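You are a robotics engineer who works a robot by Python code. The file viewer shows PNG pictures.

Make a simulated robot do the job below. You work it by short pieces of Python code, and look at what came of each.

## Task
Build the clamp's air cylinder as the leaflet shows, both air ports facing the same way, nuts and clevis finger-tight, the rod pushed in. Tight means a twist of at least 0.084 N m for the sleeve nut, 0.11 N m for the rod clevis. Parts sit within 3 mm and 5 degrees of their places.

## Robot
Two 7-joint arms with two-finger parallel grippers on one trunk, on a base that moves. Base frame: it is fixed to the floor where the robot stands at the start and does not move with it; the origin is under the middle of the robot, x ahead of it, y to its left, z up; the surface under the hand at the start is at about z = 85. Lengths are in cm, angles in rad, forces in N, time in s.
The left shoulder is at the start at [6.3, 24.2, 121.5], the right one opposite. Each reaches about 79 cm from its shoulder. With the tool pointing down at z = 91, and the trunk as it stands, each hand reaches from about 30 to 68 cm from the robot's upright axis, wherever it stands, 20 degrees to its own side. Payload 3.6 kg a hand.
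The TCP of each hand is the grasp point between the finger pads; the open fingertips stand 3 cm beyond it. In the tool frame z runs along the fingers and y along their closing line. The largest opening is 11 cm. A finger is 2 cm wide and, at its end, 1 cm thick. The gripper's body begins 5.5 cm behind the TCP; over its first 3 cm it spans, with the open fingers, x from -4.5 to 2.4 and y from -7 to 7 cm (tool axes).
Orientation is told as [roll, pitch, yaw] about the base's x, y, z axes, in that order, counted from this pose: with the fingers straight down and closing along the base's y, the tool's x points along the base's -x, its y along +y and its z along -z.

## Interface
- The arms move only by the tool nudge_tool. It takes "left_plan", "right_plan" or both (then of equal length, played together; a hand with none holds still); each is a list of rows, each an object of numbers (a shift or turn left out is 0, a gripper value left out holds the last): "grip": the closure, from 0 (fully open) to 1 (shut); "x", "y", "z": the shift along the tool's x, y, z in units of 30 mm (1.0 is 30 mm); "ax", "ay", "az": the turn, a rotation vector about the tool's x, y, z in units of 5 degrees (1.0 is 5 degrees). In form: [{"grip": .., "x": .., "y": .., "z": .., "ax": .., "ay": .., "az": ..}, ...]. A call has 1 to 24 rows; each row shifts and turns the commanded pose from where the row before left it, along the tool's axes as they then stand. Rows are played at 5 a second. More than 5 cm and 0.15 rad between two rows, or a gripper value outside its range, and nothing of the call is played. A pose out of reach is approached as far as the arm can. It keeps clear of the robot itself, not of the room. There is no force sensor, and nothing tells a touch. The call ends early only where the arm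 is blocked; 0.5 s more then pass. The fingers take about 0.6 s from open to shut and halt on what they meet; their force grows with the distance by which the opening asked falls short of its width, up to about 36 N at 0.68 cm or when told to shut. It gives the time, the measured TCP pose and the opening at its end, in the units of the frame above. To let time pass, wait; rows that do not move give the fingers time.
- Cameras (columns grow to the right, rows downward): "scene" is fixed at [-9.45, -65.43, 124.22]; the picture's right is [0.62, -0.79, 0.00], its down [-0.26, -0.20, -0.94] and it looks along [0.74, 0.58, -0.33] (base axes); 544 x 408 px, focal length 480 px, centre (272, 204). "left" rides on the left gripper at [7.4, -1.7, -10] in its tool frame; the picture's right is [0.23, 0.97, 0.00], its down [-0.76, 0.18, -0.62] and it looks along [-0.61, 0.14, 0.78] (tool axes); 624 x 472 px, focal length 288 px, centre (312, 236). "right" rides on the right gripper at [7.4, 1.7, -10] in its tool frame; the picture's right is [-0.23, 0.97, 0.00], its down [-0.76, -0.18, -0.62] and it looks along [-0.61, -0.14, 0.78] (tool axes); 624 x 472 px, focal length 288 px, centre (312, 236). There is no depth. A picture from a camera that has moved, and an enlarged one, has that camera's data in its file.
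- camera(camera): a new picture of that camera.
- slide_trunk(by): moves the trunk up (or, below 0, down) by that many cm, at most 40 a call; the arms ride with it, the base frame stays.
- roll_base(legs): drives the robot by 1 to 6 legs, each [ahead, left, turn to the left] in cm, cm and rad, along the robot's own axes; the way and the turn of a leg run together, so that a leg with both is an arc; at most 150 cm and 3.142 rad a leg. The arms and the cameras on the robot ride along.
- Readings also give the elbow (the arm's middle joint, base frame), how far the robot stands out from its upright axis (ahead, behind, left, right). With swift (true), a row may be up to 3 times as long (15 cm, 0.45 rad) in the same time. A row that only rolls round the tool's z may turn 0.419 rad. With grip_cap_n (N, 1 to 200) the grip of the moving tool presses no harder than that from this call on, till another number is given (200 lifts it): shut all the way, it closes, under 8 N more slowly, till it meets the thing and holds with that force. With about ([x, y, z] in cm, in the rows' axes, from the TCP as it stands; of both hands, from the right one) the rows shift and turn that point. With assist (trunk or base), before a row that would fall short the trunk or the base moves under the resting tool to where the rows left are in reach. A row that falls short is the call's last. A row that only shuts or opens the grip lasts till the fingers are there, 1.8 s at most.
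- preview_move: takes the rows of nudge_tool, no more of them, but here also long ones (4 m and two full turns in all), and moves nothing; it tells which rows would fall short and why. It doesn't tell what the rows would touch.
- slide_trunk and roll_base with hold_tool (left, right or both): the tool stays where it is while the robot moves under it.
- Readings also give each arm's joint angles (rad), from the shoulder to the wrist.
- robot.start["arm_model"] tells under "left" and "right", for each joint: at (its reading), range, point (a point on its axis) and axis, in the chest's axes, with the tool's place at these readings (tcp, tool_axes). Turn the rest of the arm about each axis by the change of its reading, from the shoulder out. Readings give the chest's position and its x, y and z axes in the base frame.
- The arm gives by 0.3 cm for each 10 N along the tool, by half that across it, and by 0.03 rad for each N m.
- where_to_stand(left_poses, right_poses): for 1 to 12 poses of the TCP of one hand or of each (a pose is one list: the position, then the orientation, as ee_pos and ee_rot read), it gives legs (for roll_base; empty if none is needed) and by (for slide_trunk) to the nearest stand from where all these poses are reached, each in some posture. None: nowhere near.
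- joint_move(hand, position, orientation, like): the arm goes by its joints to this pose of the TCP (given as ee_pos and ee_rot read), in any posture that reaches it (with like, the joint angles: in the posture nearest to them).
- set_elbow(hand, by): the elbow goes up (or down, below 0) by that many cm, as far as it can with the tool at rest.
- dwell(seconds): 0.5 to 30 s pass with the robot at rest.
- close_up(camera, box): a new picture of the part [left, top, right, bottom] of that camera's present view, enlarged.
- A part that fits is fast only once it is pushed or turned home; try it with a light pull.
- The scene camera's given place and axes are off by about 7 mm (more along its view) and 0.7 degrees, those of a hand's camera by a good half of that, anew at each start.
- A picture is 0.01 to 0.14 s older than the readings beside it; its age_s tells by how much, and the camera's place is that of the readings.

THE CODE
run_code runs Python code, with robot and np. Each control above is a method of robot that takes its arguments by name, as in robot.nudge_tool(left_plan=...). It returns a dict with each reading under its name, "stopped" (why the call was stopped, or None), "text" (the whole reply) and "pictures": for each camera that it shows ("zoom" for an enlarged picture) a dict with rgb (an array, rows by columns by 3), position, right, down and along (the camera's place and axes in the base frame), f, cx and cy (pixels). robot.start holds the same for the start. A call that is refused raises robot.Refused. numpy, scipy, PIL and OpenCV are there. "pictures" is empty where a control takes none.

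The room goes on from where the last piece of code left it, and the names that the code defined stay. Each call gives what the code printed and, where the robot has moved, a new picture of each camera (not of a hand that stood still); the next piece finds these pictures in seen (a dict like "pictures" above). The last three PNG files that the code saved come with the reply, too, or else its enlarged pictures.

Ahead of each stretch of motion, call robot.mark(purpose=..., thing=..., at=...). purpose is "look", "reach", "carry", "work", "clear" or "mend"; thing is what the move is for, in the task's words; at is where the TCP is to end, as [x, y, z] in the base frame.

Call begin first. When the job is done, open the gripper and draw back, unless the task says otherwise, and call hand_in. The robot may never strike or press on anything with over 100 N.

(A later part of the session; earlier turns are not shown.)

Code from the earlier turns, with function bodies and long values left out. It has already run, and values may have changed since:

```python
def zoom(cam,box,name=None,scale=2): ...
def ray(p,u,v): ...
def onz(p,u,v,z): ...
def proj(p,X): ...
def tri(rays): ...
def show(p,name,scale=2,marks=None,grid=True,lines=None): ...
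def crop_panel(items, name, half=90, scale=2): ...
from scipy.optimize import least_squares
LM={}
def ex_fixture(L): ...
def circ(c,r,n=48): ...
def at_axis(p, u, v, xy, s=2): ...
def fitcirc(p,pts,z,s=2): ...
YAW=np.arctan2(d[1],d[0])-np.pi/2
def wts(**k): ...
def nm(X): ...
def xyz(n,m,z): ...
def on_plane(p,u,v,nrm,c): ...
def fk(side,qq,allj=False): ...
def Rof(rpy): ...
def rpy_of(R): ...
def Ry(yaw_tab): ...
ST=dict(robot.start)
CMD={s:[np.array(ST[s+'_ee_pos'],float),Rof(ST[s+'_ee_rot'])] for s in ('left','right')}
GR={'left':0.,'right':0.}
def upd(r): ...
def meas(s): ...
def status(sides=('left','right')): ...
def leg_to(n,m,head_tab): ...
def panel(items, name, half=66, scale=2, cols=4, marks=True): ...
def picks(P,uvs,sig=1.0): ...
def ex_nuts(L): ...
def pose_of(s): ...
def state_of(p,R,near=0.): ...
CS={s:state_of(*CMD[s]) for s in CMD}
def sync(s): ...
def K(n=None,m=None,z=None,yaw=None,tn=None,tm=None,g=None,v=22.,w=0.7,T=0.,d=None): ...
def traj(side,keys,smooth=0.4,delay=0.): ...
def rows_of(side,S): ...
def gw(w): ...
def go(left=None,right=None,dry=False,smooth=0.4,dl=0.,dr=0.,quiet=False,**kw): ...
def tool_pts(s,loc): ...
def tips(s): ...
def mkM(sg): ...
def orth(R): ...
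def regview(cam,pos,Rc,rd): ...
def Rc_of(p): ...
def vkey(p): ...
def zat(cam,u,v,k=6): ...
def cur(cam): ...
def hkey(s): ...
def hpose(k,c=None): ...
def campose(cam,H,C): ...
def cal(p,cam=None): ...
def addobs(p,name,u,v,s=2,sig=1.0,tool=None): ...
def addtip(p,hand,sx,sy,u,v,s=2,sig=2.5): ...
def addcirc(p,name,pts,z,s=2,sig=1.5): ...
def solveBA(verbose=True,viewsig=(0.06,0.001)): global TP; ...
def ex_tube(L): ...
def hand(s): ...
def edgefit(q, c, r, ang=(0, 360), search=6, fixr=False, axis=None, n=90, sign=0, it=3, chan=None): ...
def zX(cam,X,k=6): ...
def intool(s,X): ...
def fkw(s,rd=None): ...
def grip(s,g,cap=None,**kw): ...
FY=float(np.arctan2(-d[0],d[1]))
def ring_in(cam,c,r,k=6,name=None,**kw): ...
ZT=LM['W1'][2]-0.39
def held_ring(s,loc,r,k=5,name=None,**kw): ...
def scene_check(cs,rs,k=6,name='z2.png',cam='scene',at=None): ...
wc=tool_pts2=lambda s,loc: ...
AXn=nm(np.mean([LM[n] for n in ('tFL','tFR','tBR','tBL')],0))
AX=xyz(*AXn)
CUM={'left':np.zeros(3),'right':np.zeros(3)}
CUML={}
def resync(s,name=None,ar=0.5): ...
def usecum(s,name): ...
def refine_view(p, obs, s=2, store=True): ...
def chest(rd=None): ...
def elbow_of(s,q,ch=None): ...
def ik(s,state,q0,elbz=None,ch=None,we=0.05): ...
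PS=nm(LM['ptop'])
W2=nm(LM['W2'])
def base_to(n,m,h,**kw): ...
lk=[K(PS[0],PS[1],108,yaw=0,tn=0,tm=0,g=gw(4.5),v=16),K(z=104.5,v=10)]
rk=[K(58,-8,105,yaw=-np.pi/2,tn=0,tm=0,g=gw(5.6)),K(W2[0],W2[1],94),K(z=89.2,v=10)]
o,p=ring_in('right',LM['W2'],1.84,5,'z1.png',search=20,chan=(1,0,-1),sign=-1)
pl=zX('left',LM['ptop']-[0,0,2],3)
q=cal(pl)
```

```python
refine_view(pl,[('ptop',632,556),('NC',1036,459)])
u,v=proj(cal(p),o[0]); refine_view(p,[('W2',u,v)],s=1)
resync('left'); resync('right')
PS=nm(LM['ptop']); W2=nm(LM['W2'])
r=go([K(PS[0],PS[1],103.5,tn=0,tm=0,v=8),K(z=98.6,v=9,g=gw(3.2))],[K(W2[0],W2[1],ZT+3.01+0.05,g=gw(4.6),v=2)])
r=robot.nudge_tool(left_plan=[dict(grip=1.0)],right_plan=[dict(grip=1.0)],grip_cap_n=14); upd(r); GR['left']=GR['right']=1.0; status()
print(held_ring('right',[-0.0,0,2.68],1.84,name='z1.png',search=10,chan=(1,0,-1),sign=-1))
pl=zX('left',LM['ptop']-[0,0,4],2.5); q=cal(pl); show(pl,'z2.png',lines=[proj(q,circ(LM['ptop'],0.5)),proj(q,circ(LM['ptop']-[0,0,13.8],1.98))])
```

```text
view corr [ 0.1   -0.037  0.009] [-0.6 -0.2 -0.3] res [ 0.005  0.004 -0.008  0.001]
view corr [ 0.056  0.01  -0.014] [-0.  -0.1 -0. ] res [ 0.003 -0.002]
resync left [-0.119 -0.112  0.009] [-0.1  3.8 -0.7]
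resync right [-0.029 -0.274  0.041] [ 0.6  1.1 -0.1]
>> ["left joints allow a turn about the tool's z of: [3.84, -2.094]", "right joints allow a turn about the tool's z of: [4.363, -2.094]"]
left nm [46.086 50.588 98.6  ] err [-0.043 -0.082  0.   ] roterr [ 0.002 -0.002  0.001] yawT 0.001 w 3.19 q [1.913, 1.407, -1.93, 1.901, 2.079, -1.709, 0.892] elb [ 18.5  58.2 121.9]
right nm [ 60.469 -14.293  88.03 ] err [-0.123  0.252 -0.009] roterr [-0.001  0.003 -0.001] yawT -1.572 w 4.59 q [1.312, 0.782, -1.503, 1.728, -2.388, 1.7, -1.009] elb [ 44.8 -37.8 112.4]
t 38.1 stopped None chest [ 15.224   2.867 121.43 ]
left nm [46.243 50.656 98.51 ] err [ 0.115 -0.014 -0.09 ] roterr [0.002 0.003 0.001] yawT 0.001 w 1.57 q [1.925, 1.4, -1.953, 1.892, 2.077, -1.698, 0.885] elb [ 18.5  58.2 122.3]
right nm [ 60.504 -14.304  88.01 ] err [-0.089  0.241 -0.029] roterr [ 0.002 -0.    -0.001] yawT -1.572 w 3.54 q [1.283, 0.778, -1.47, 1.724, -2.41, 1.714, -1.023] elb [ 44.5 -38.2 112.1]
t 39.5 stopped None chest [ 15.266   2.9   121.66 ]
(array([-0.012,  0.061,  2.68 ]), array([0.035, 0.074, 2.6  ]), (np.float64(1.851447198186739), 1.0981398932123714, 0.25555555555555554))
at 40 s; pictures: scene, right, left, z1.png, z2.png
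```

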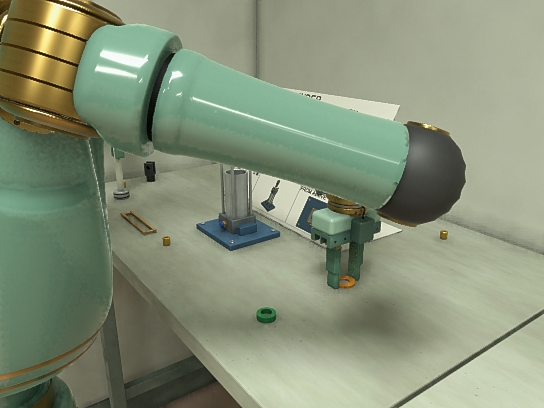

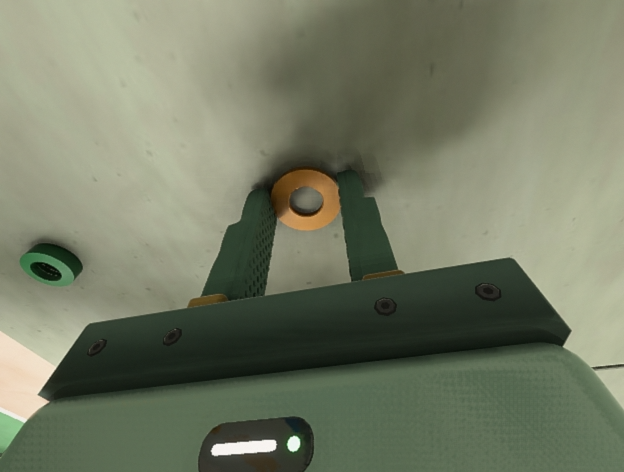

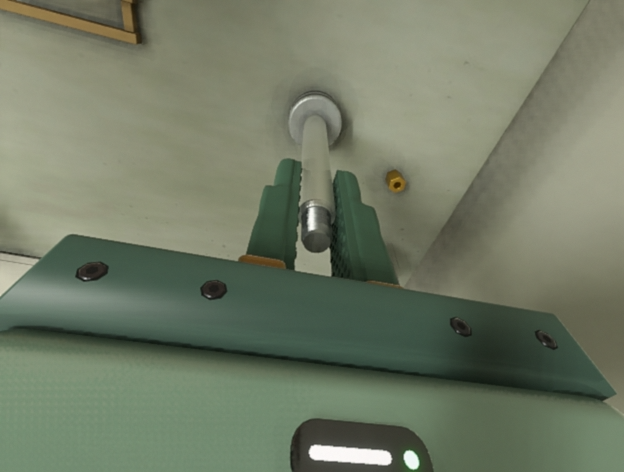

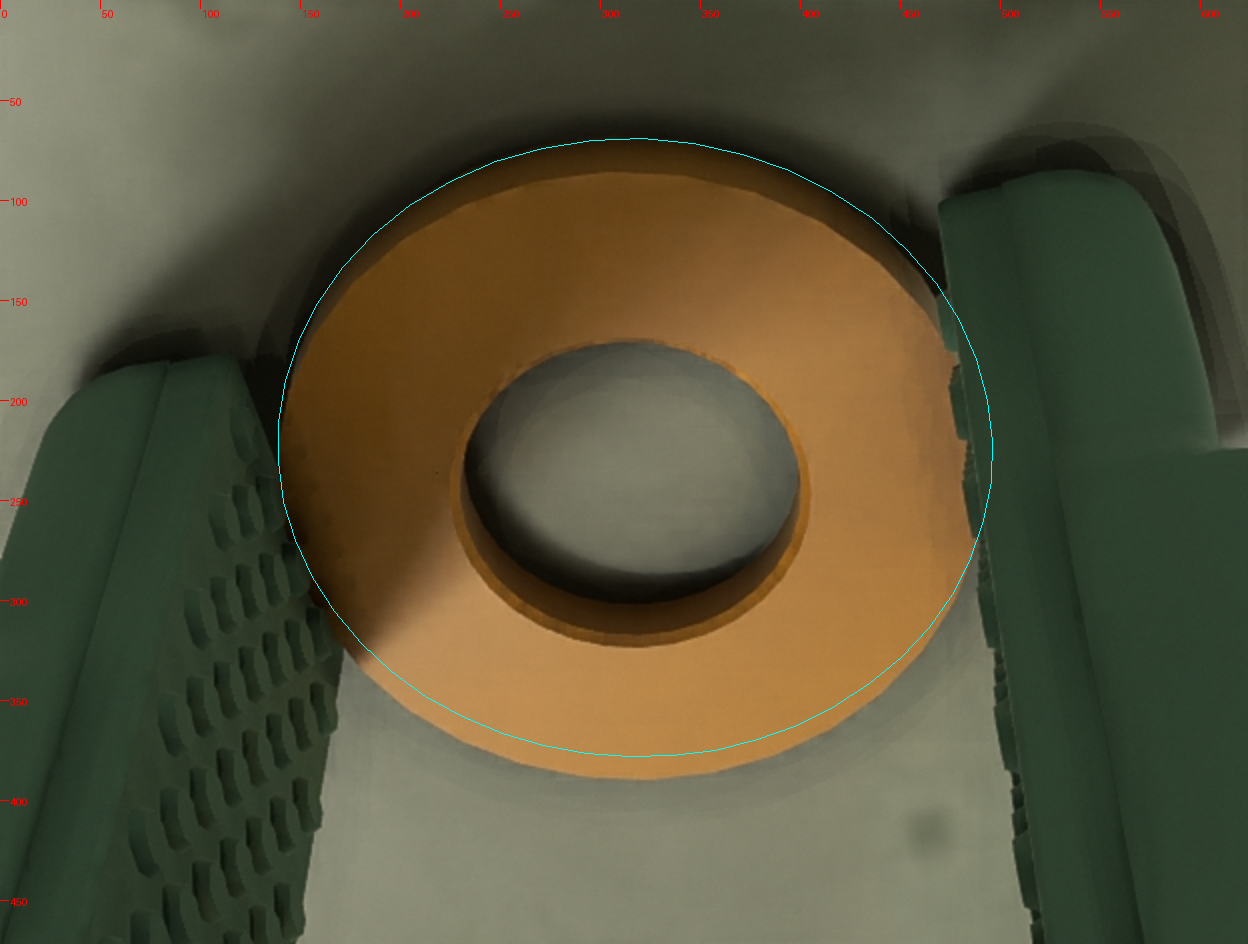

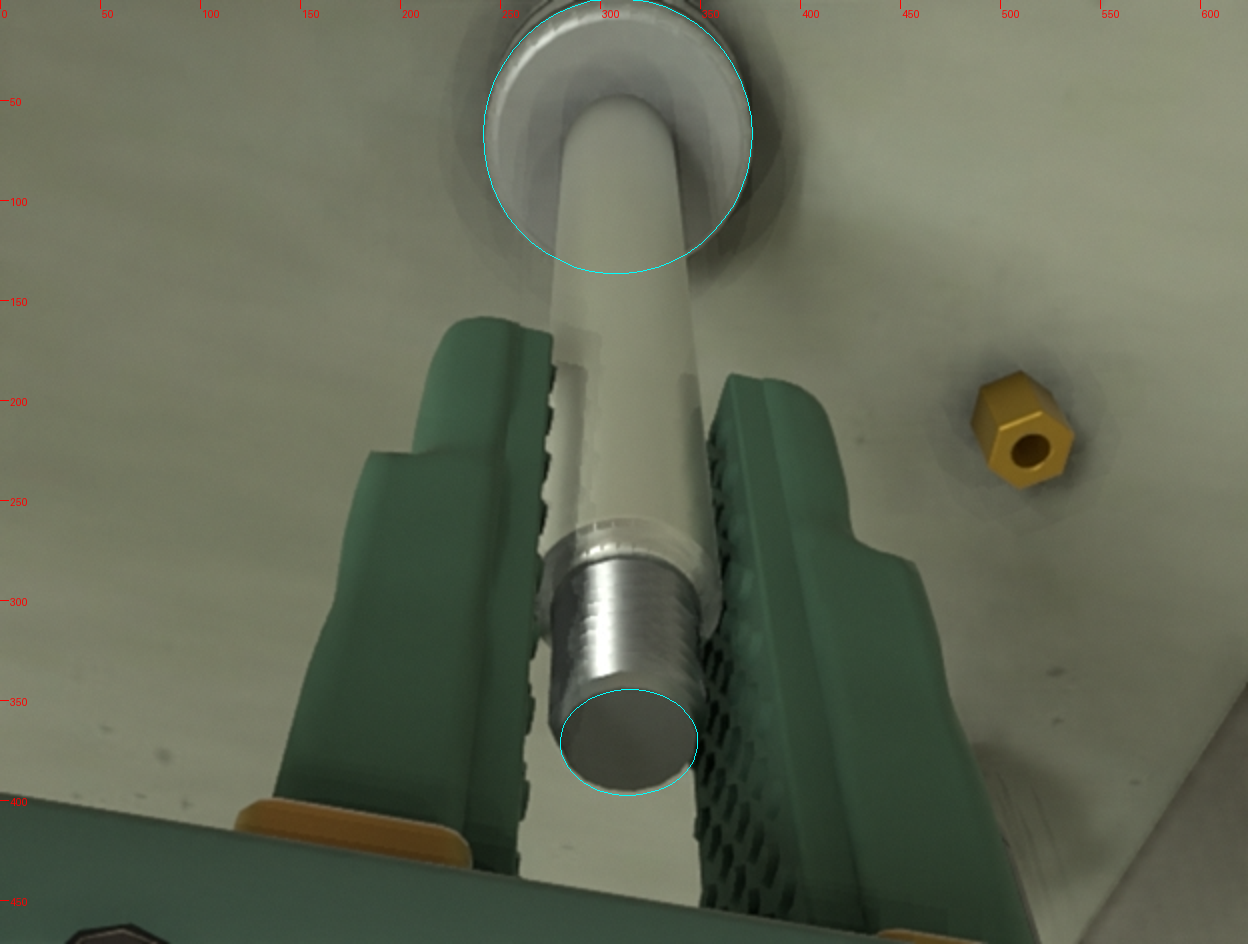

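```python
CUML['right','b']=np.zeros(3); usecum('right','b')
print(held_ring('right',[-0.2,0,2.68],1.84,search=10,chan=(1,0,-1),sign=-1))
PIN=intool('left',LM['ptop']); print(PIN)
robot.mark(purpose='carry',thing='piston with rod',at=list(xyz(AXn[0],AXn[1],103.6)))
lk=[K(z=106,v=14),K(50,36,118),K(AXn[0],AXn[1]+1,118.3),K(AXn[0],AXn[1],117,v=5),K(z=112.5,v=6)]
rk=[K(z=96,v=14),K(55,-9,113,v=16)]
r=go(lk,rk); print(ST['stands out'])
P_,R_=hand('left'); top=P_+R_@PIN; bot=P_+R_@(PIN+[0,0,15.41]); print(nm(top),nm(bot))
ps=scene_check([bot,bot+[0,0,1.66],np.r_[AX[:2],98.13]],[1.98,1.98,2.3],at=bot+[0,0,2])
pl=scene_check([bot+[0,0,1.6],np.r_[AX[:2],98.13],top],[1.98,2.3,0.5],k=4,name='z1.png',cam='left',at=bot+[0,0,2])
```

```text
(array([-0.165, -0.004,  2.68 ]), array([-0.163, -0.003,  2.676]), (np.float64(1.8405083667510946), 0.26351259192111404, 0.8111111111111111))
[ 0.169  0.012 -1.865]
>> ["left joints allow a turn about the tool's z of: [5.411, -1.745]", "right joints allow a turn about the tool's z of: [4.363, -2.094]"]
left nm [ 57.624  14.124 112.54 ] err [0.06  0.089 0.04 ] roterr [-0.002 -0.002  0.002] yawT 0.002 w 1.57 q [2.136, 0.33, -1.838, 1.585, 2.529, -1.756, 1.6] elb [ 41.   38.  133.8]
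right nm [ 55.038  -9.147 112.87 ] err [ 0.038 -0.147 -0.13 ] roterr [ 0.002 -0.    -0.001] yawT -1.572 w 3.54 q [1.819, 0.717, -1.372, 1.957, -2.178, 2.244, -0.986] elb [ 47.2 -36.2 125.1]
t 43.8 stopped None chest [ 15.391   2.833 121.49 ]
[53.3, 31.7, 38.4, 49.2]
[ 57.489  14.125 114.392] [57.512 14.109 98.982]
at 44 s; pictures: scene, right, left, z2.png, z1.png
```

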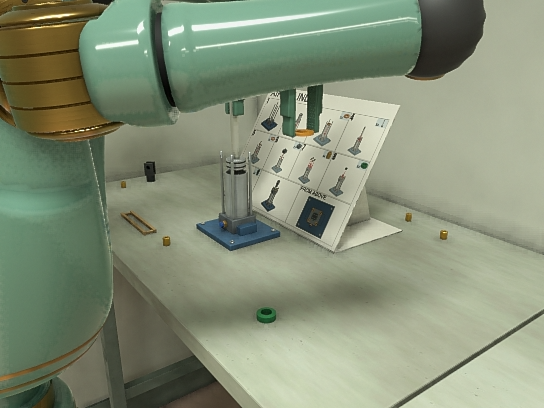

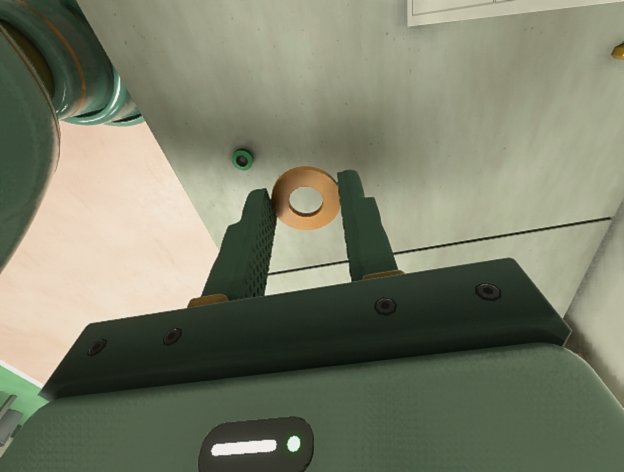

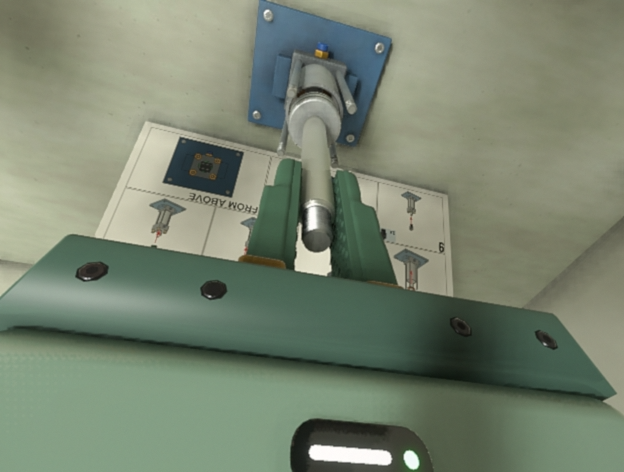

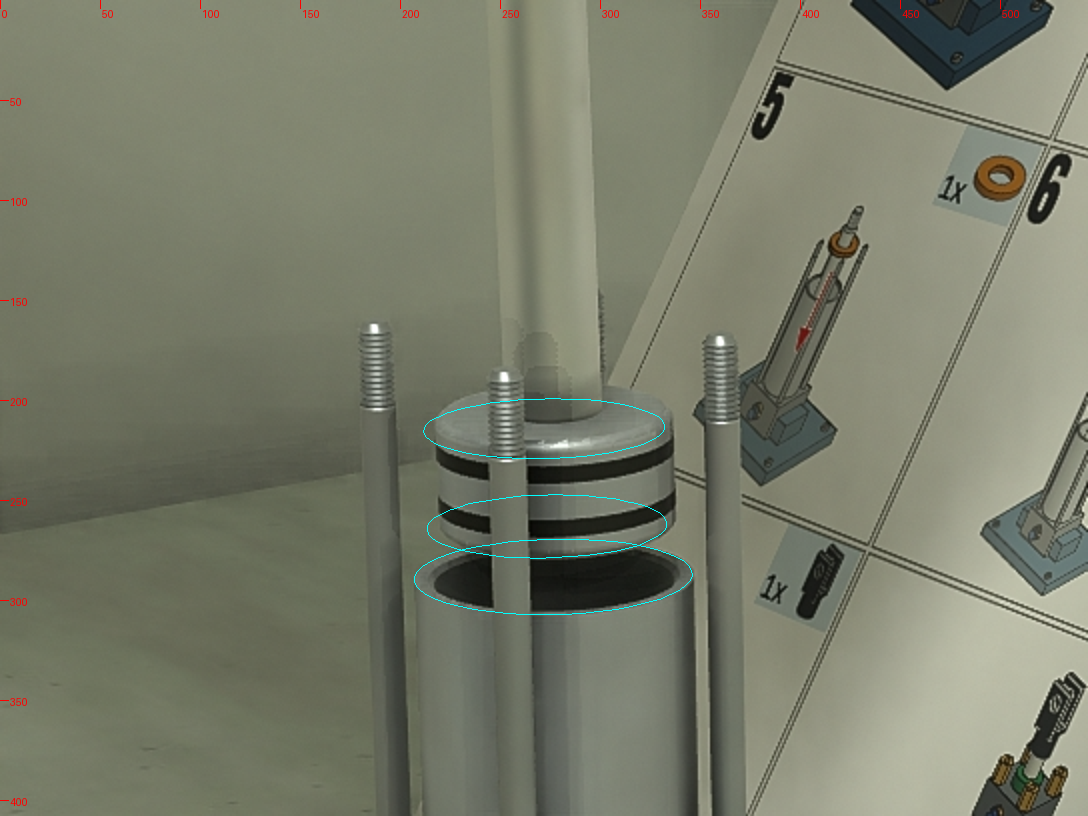

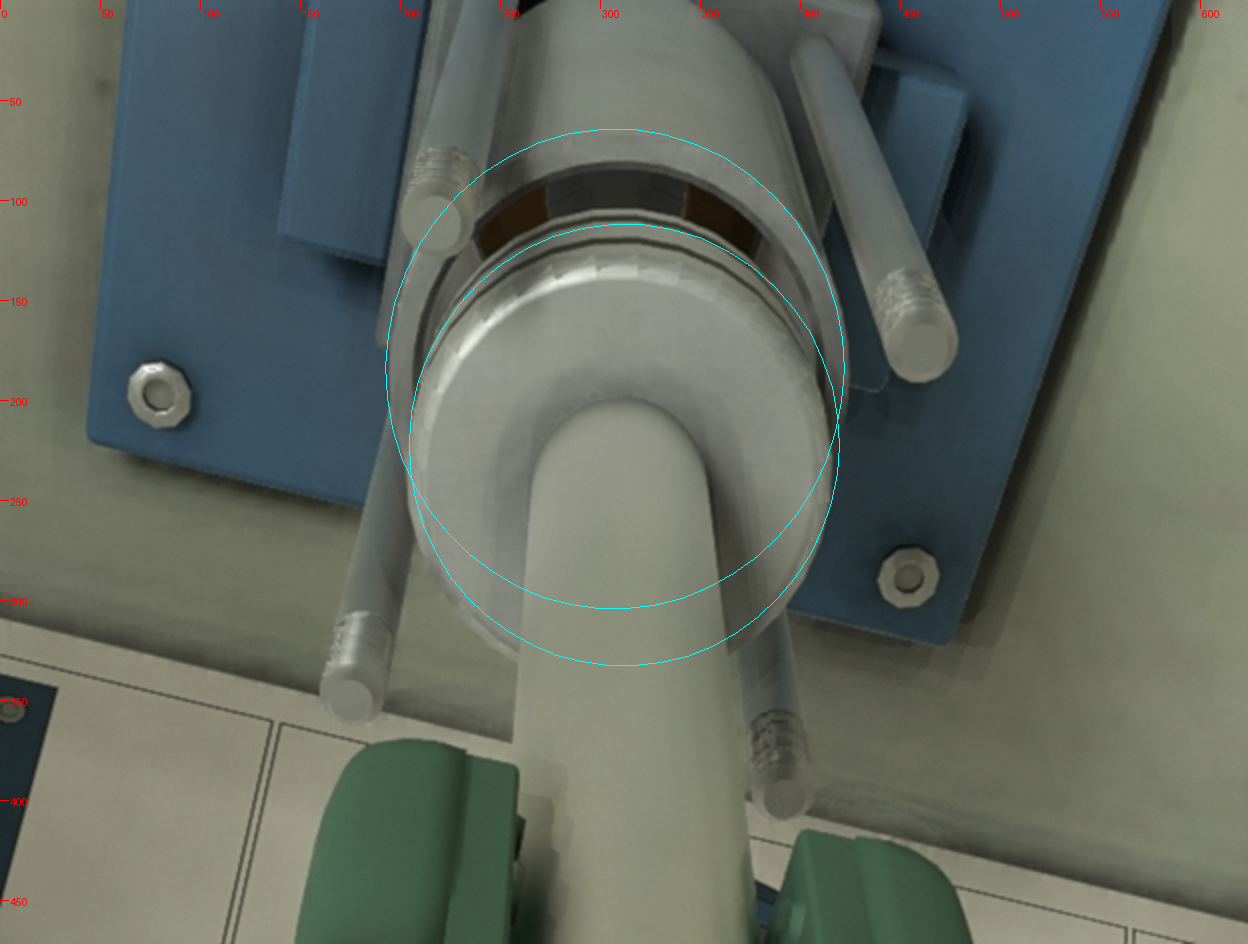

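```python
refine_view(pl,[('tFR',435,222),('tFL',924,347),('tBR',349,700),('tBL',784,797),('sBR',159,395),('sBL',908,577)])
def jointcirc(sets,c0,r0,fixr=False):
    def f(x):
        c=x[:3]; r=r0 if fixr else x[3]; e=[]
        for p,pts in sets:
            q=p if 'calq' in p else cal(p); C=proj(q,circ(c,r,360))*2; dist=np.linalg.norm(c-q['position'])
            for uv in pts:
                i=np.argmin(((C[:-1]-uv)**2).sum(1)); t=C[i+1]-C[i-1 if i else -2]; t/=np.linalg.norm(t); dd=np.array(uv)-C[i]
                e.append((t[0]*dd[1]-t[1]*dd[0])/2/q['f']*dist)
        return np.r_[e,(x[3]-r0)*0.1]
    s=least_squares(f,np.r_[c0,r0],diff_step=1e-4); return s.x[:3],s.x[3],np.abs(s.fun).max()
c,r_,e=jointcirc([(ps,[(437,455),(470,470),(560,476),(640,462),(674,440)]),(pl,[(430,345),(480,290),(550,252),(620,241),(700,254),(770,298),(805,345)])],bot+[0,0,1.3],1.98); print(nm(c),r_,e)
c,r_,e=jointcirc([(ps,[(440,509),(470,523),(560,529),(640,515),(676,493)]),(pl,[(480,268),(550,232),(620,222),(700,235),(760,266)])],bot+[0,0,.4],1.98,fixr=True); print(nm(c),r_,e)
# rod silhouettes in the scene picture
q=cal(ps); print([nm(at_axis(q,u,v,AX)) for u,v in (((489+589)/2,5),((503+600)/2,385))])
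print(nm(hand('left')[0]),nm(wc('left',PIN)),AXn)
ptl=zX('left',wc('left',PIN),6); o=edgefit(cal(ptl),wc('left',PIN),0.5,search=12); print(nm(o[0]),o[1:]); show(ptl,'z1.png',lines=[proj(cal(ptl),circ(o[0],o[1]))])
```

```text
view corr [-0.04  -0.079  0.015] [ 0.4 -0.1 -0.4] res [ 0.001 -0.006 -0.009  0.004  0.007 -0.011 -0.009  0.006 -0.01  -0.006  0.016  0.01 ]
[ 57.644  14.03  100.367] 1.9898350027337457 0.05060324542921463
[57.66  14.056 99.467] 1.98 0.056880400380011485
[array([ 57.579,  14.026, 107.622]), array([ 57.607,  14.009, 101.377])]
[ 57.621  14.031 112.543] [ 57.449  14.045 114.407] [ 57.564  14.036 102.311]
[ 57.39   14.029 114.407] (np.float64(0.4939563021133084), 0.4711313676388662, 0.8111111111111111)
at 44 s; pictures: z1.png
```

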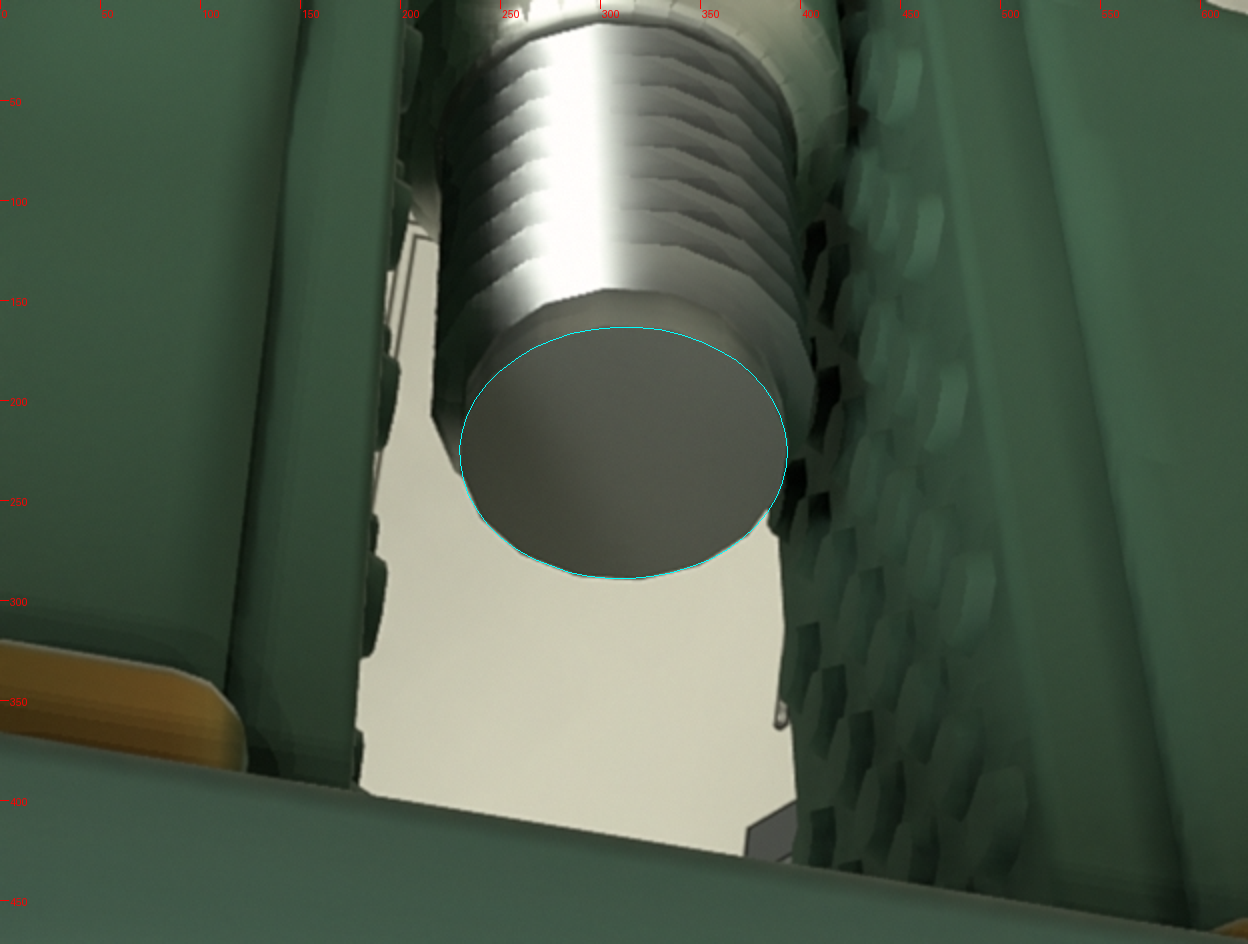

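```python
r=go([K(d=[0.065,-0.01,-0.4,0,0.012],T=0.4),K(d=[0,0,-2.6],v=3)],grip_cap_n=30)
P_,R_=hand('left'); top=P_+R_@PIN
ps=zX('scene',np.r_[AX[:2],102]); show(ps,'z2.png'); q=cal(ps)
print(nm(top))
pl=zX('left',np.r_[AX[:2],102],3); show(pl,'z1.png')
```

```text
>> ["left joints allow a turn about the tool's z of: [5.411, -1.92]"]
left nm [ 57.609  13.964 109.65 ] err [-0.019 -0.062  0.15 ] roterr [ 0.002 -0.003 -0.001] yawT -0.001 w 1.55 q [2.08, 0.323, -1.855, 1.597, 2.463, -1.71, 1.597] elb [ 41.8  37.6 132. ]
t 46.1 stopped None chest [ 15.384   2.82  121.49 ]
[ 57.565  13.917 111.533]
at 46 s; pictures: scene, left, z2.png, z1.png
```

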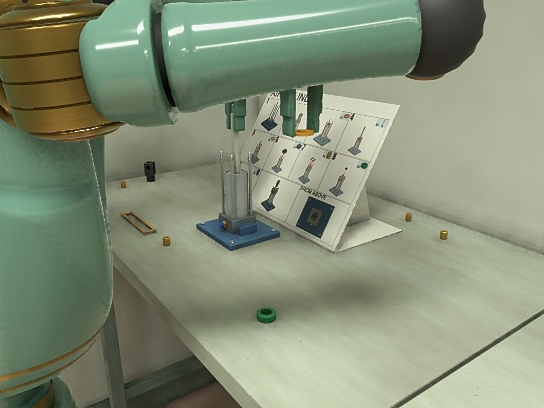

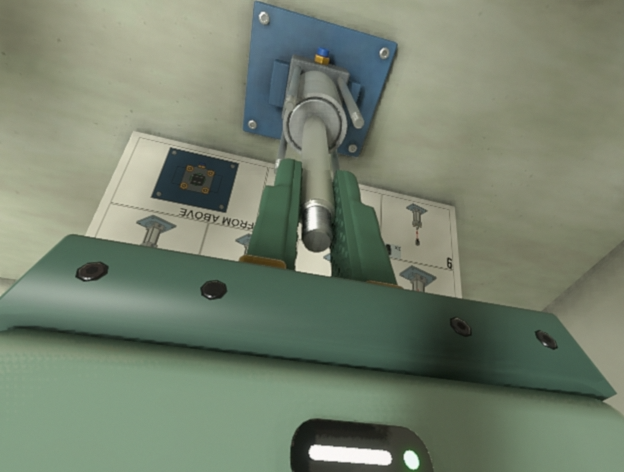

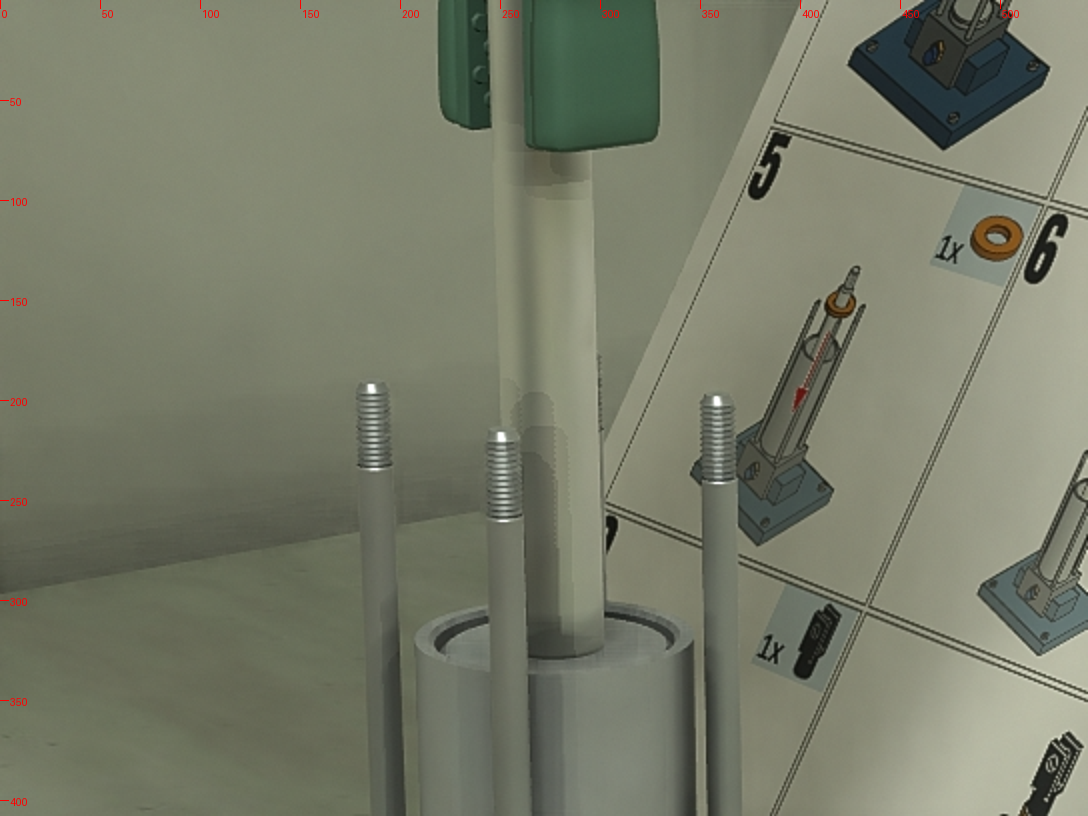

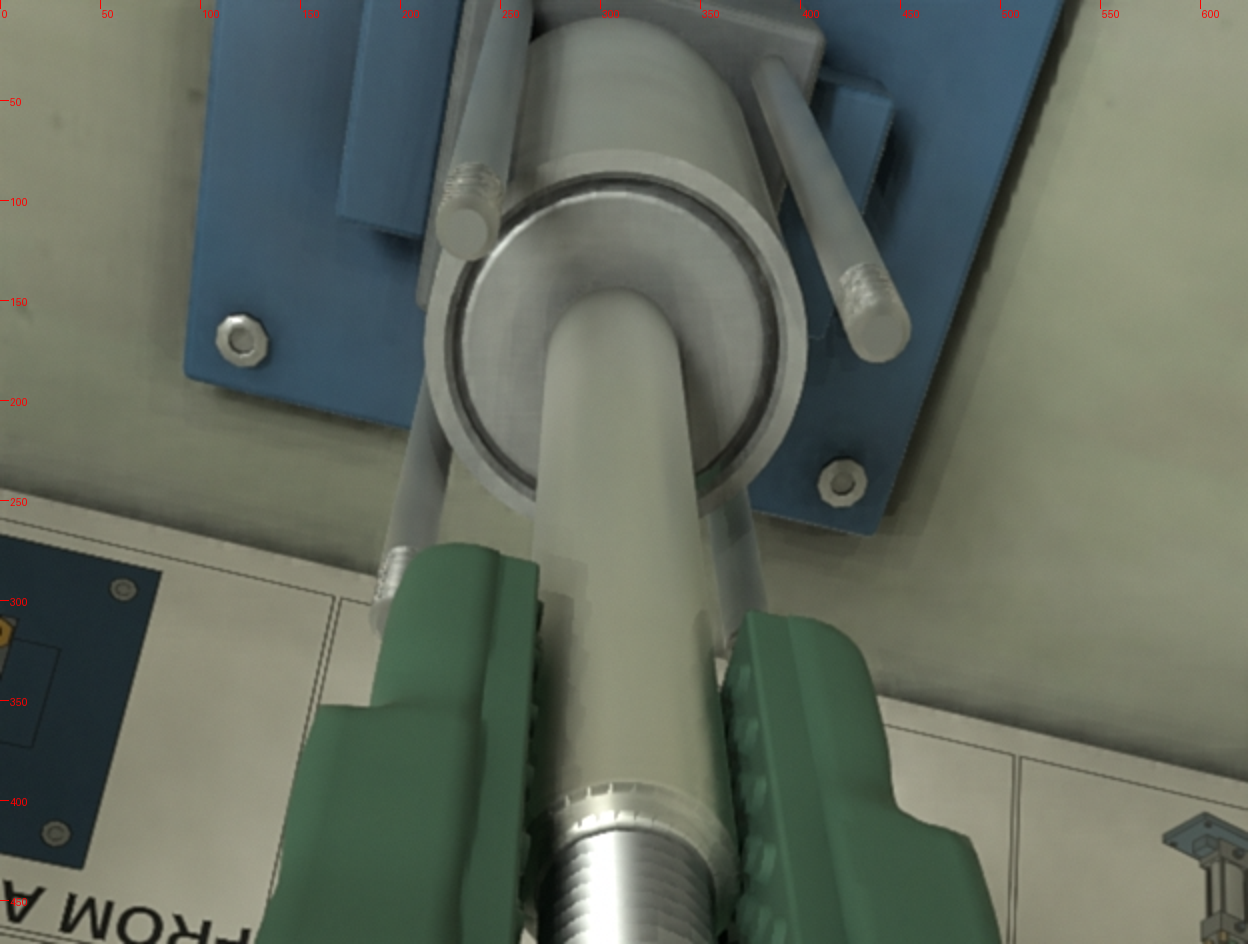

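```python
r=go([K(z=104.0,v=6),K(z=103.1,v=2)])
ps=zX('scene',np.r_[AX[:2],102]); show(ps,'z2.png'); q=cal(ps)
pl=zX('left',np.r_[AX[:2],103],2.5); show(pl,'z1.png')
ptl=zX('left',wc('left',PIN),6); o=edgefit(cal(ptl),wc('left',PIN),0.5,search=14); print(nm(o[0]),o[1:],intool('left',o[0]))
```

```text
>> ["left joints allow a turn about the tool's z of: [5.236, -1.92]"]
left nm [ 57.743  13.972 103.52 ] err [ 0.114 -0.054  0.42 ] roterr [-0.     0.002  0.003] yawT 0.003 w 1.55 q [1.963, 0.326, -1.885, 1.62, 2.313, -1.609, 1.587] elb [ 42.7  38.1 128.6]
t 48.1 stopped None chest [ 15.209   2.883 121.58 ]
[ 57.513  13.952 105.427] (np.float64(0.49178764446910206), 0.5524220278830213, 0.6666666666666666) [ 0.227 -0.003 -1.864]
at 48 s; pictures: scene, left, z2.png, z1.png
```

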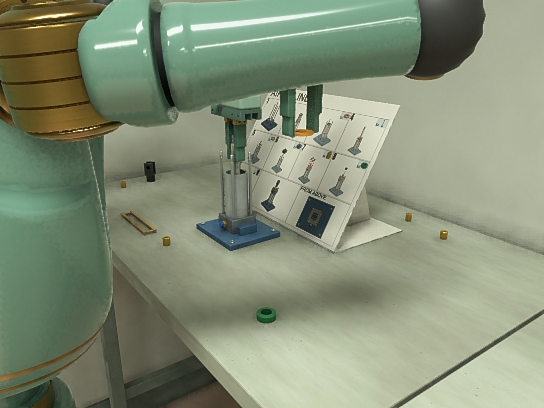

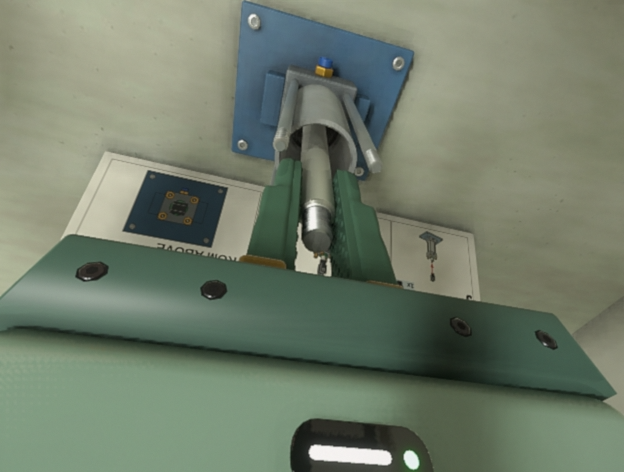

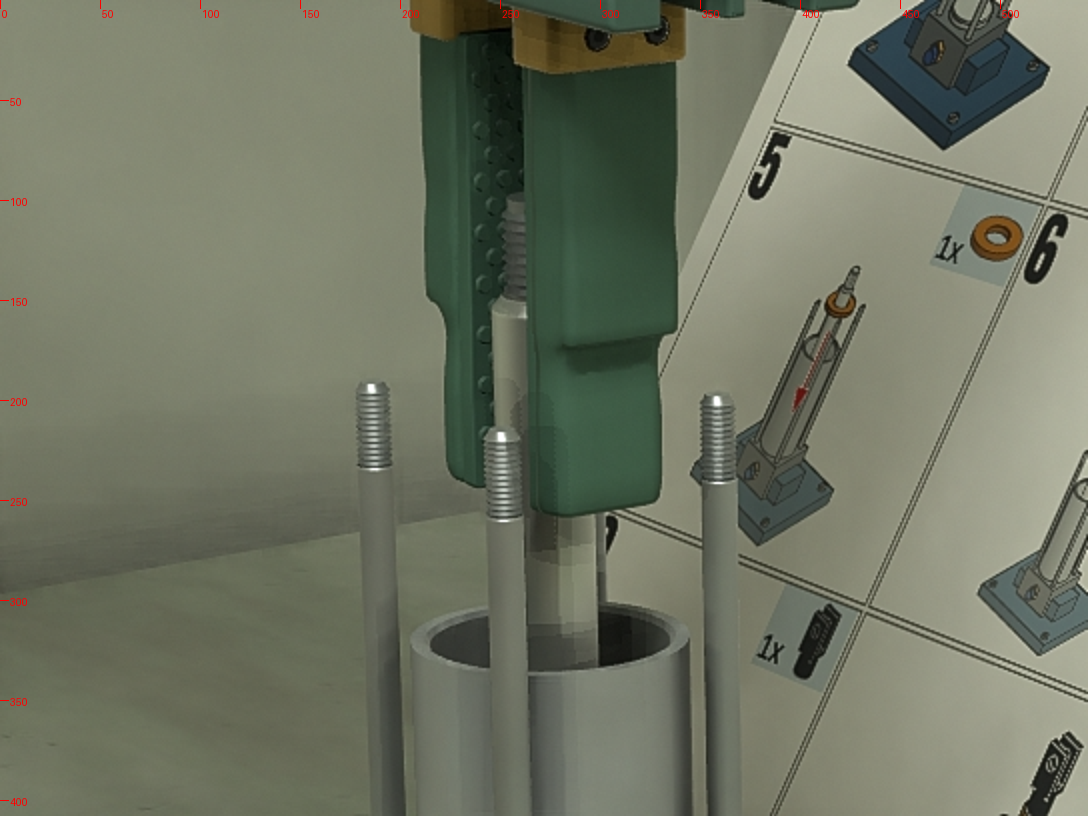

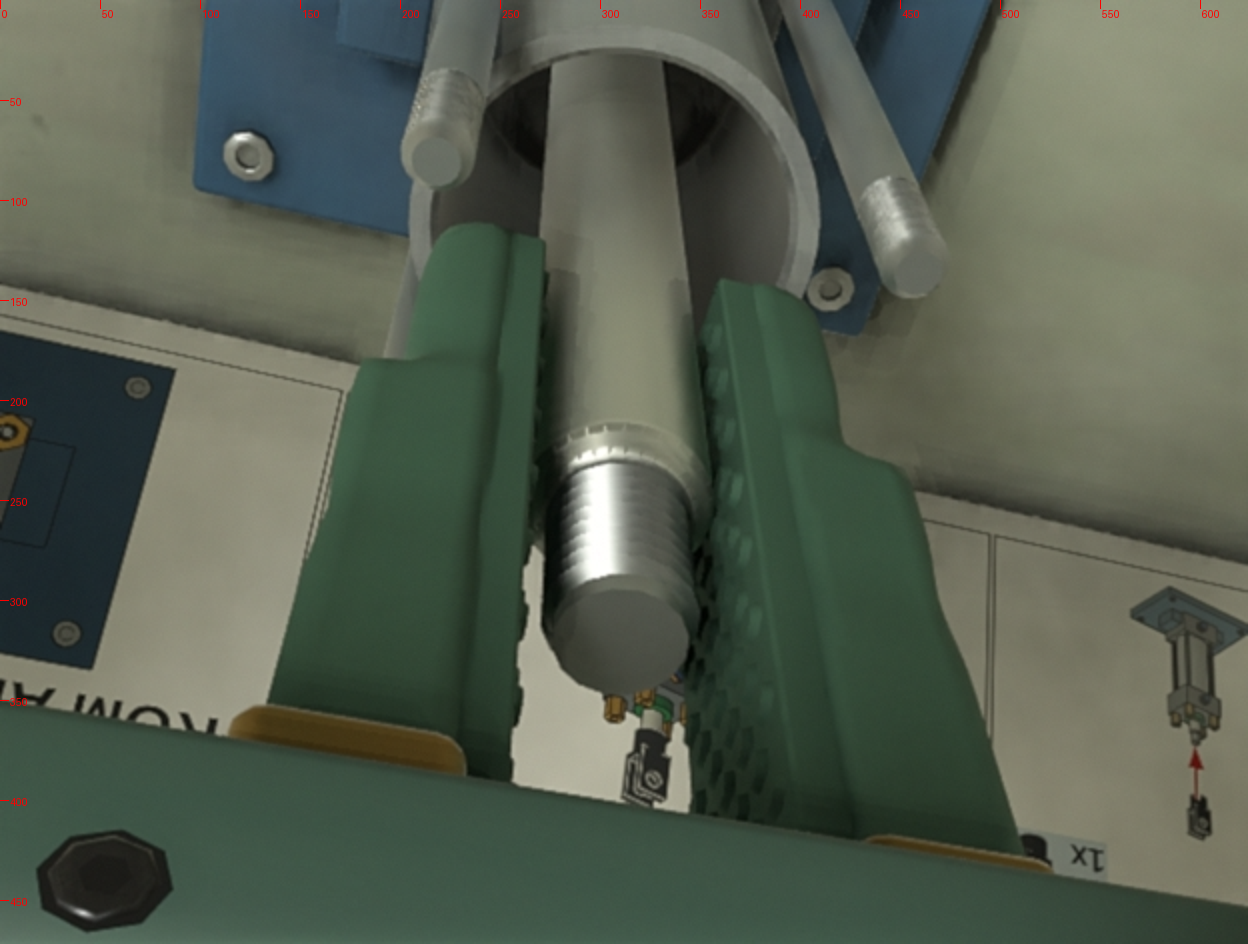

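```python
robot.mark(purpose='clear',thing='piston with rod',at=list(xyz(AXn[0],AXn[1],111)))
r=go([K(d=[0,0,0.3],g=gw(3.4),T=0.4)],smooth=0.2,quiet=True)
robot.mark(purpose='carry',thing='second orange washer',at=list(xyz(AXn[0],AXn[1]+0.16,102.5)))
lk=[K(z=111.5,v=14,tm=0),K(58,30,117),K(64,46,117,tm=-0.42,yaw=-0.15,g=gw(9))]
rk=[K(AXn[0],AXn[1]-1,112,yaw=-np.pi/2+FY,v=18),K(AXn[0],AXn[1]+0.16,111,v=4),K(z=109.2,v=3)]
r=go(lk,rk,dr=1.2,dry=True)
if 'every row' in r['text']:
    r=go(lk,rk,dr=1.2); print(ST['stands out'])
```

```text
>> ["left joints allow a turn about the tool's z of: [5.236, -1.92]"]
rows 20 every row is in reach
>> ["left joints allow a turn about the tool's z of: [3.84, -2.443]", "right joints allow a turn about the tool's z of: [4.189, -2.269]"]
left nm [ 63.835  46.329 117.21 ] err [-0.165  0.329  0.21 ] roterr [ 0.003 -0.005  0.002] yawT -0.164 w 8.96 q [2.025, 1.018, -1.639, 1.511, 2.084, -1.684, 0.745] elb [ 28.9  53.8 127.8]
right nm [ 57.611  14.204 109.3  ] err [0.047 0.008 0.1  ] roterr [ 0.002 -0.     0.004] yawT -1.572 w 3.54 q [1.751, -0.026, -1.431, 1.267, -2.288, 2.129, -0.887] elb [ 50.3 -13.6 124.1]
t 53.8 stopped None chest [ 15.116   2.949 121.9  ]
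[61.3, 31.7, 55.7, 29.6]
at 54 s; pictures: scene, right, left
```

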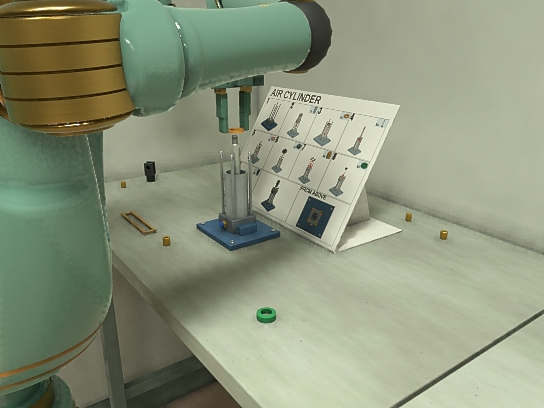

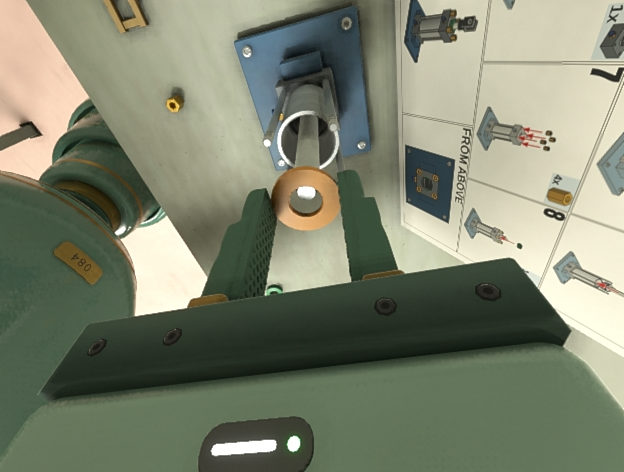

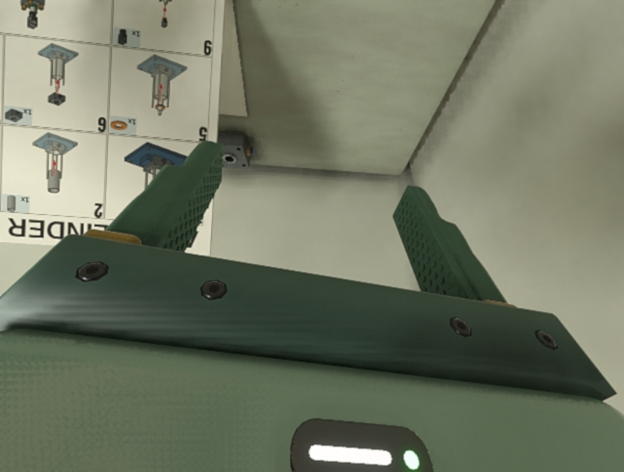

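```python
Zh=zat('left',238,140,5); show(Zh,'z1.png')
print(nm(onz(cal(Zh),290,300,88)))
W=wc('right',[-0.165,0,2.68]); print(nm(W))
pr=zX('right',W+[0,0,-3],2.5); show(pr,'z2.png')
ps=scene_check([W,np.r_[AX[:2],105.4]],[1.84,0.5],name='z3.png',at=W-[0,0,3])
```

```text
[92.396 33.664 88.   ]
[ 57.489  14.053 106.646]
at 54 s; pictures: z1.png, z2.png, z3.png
```

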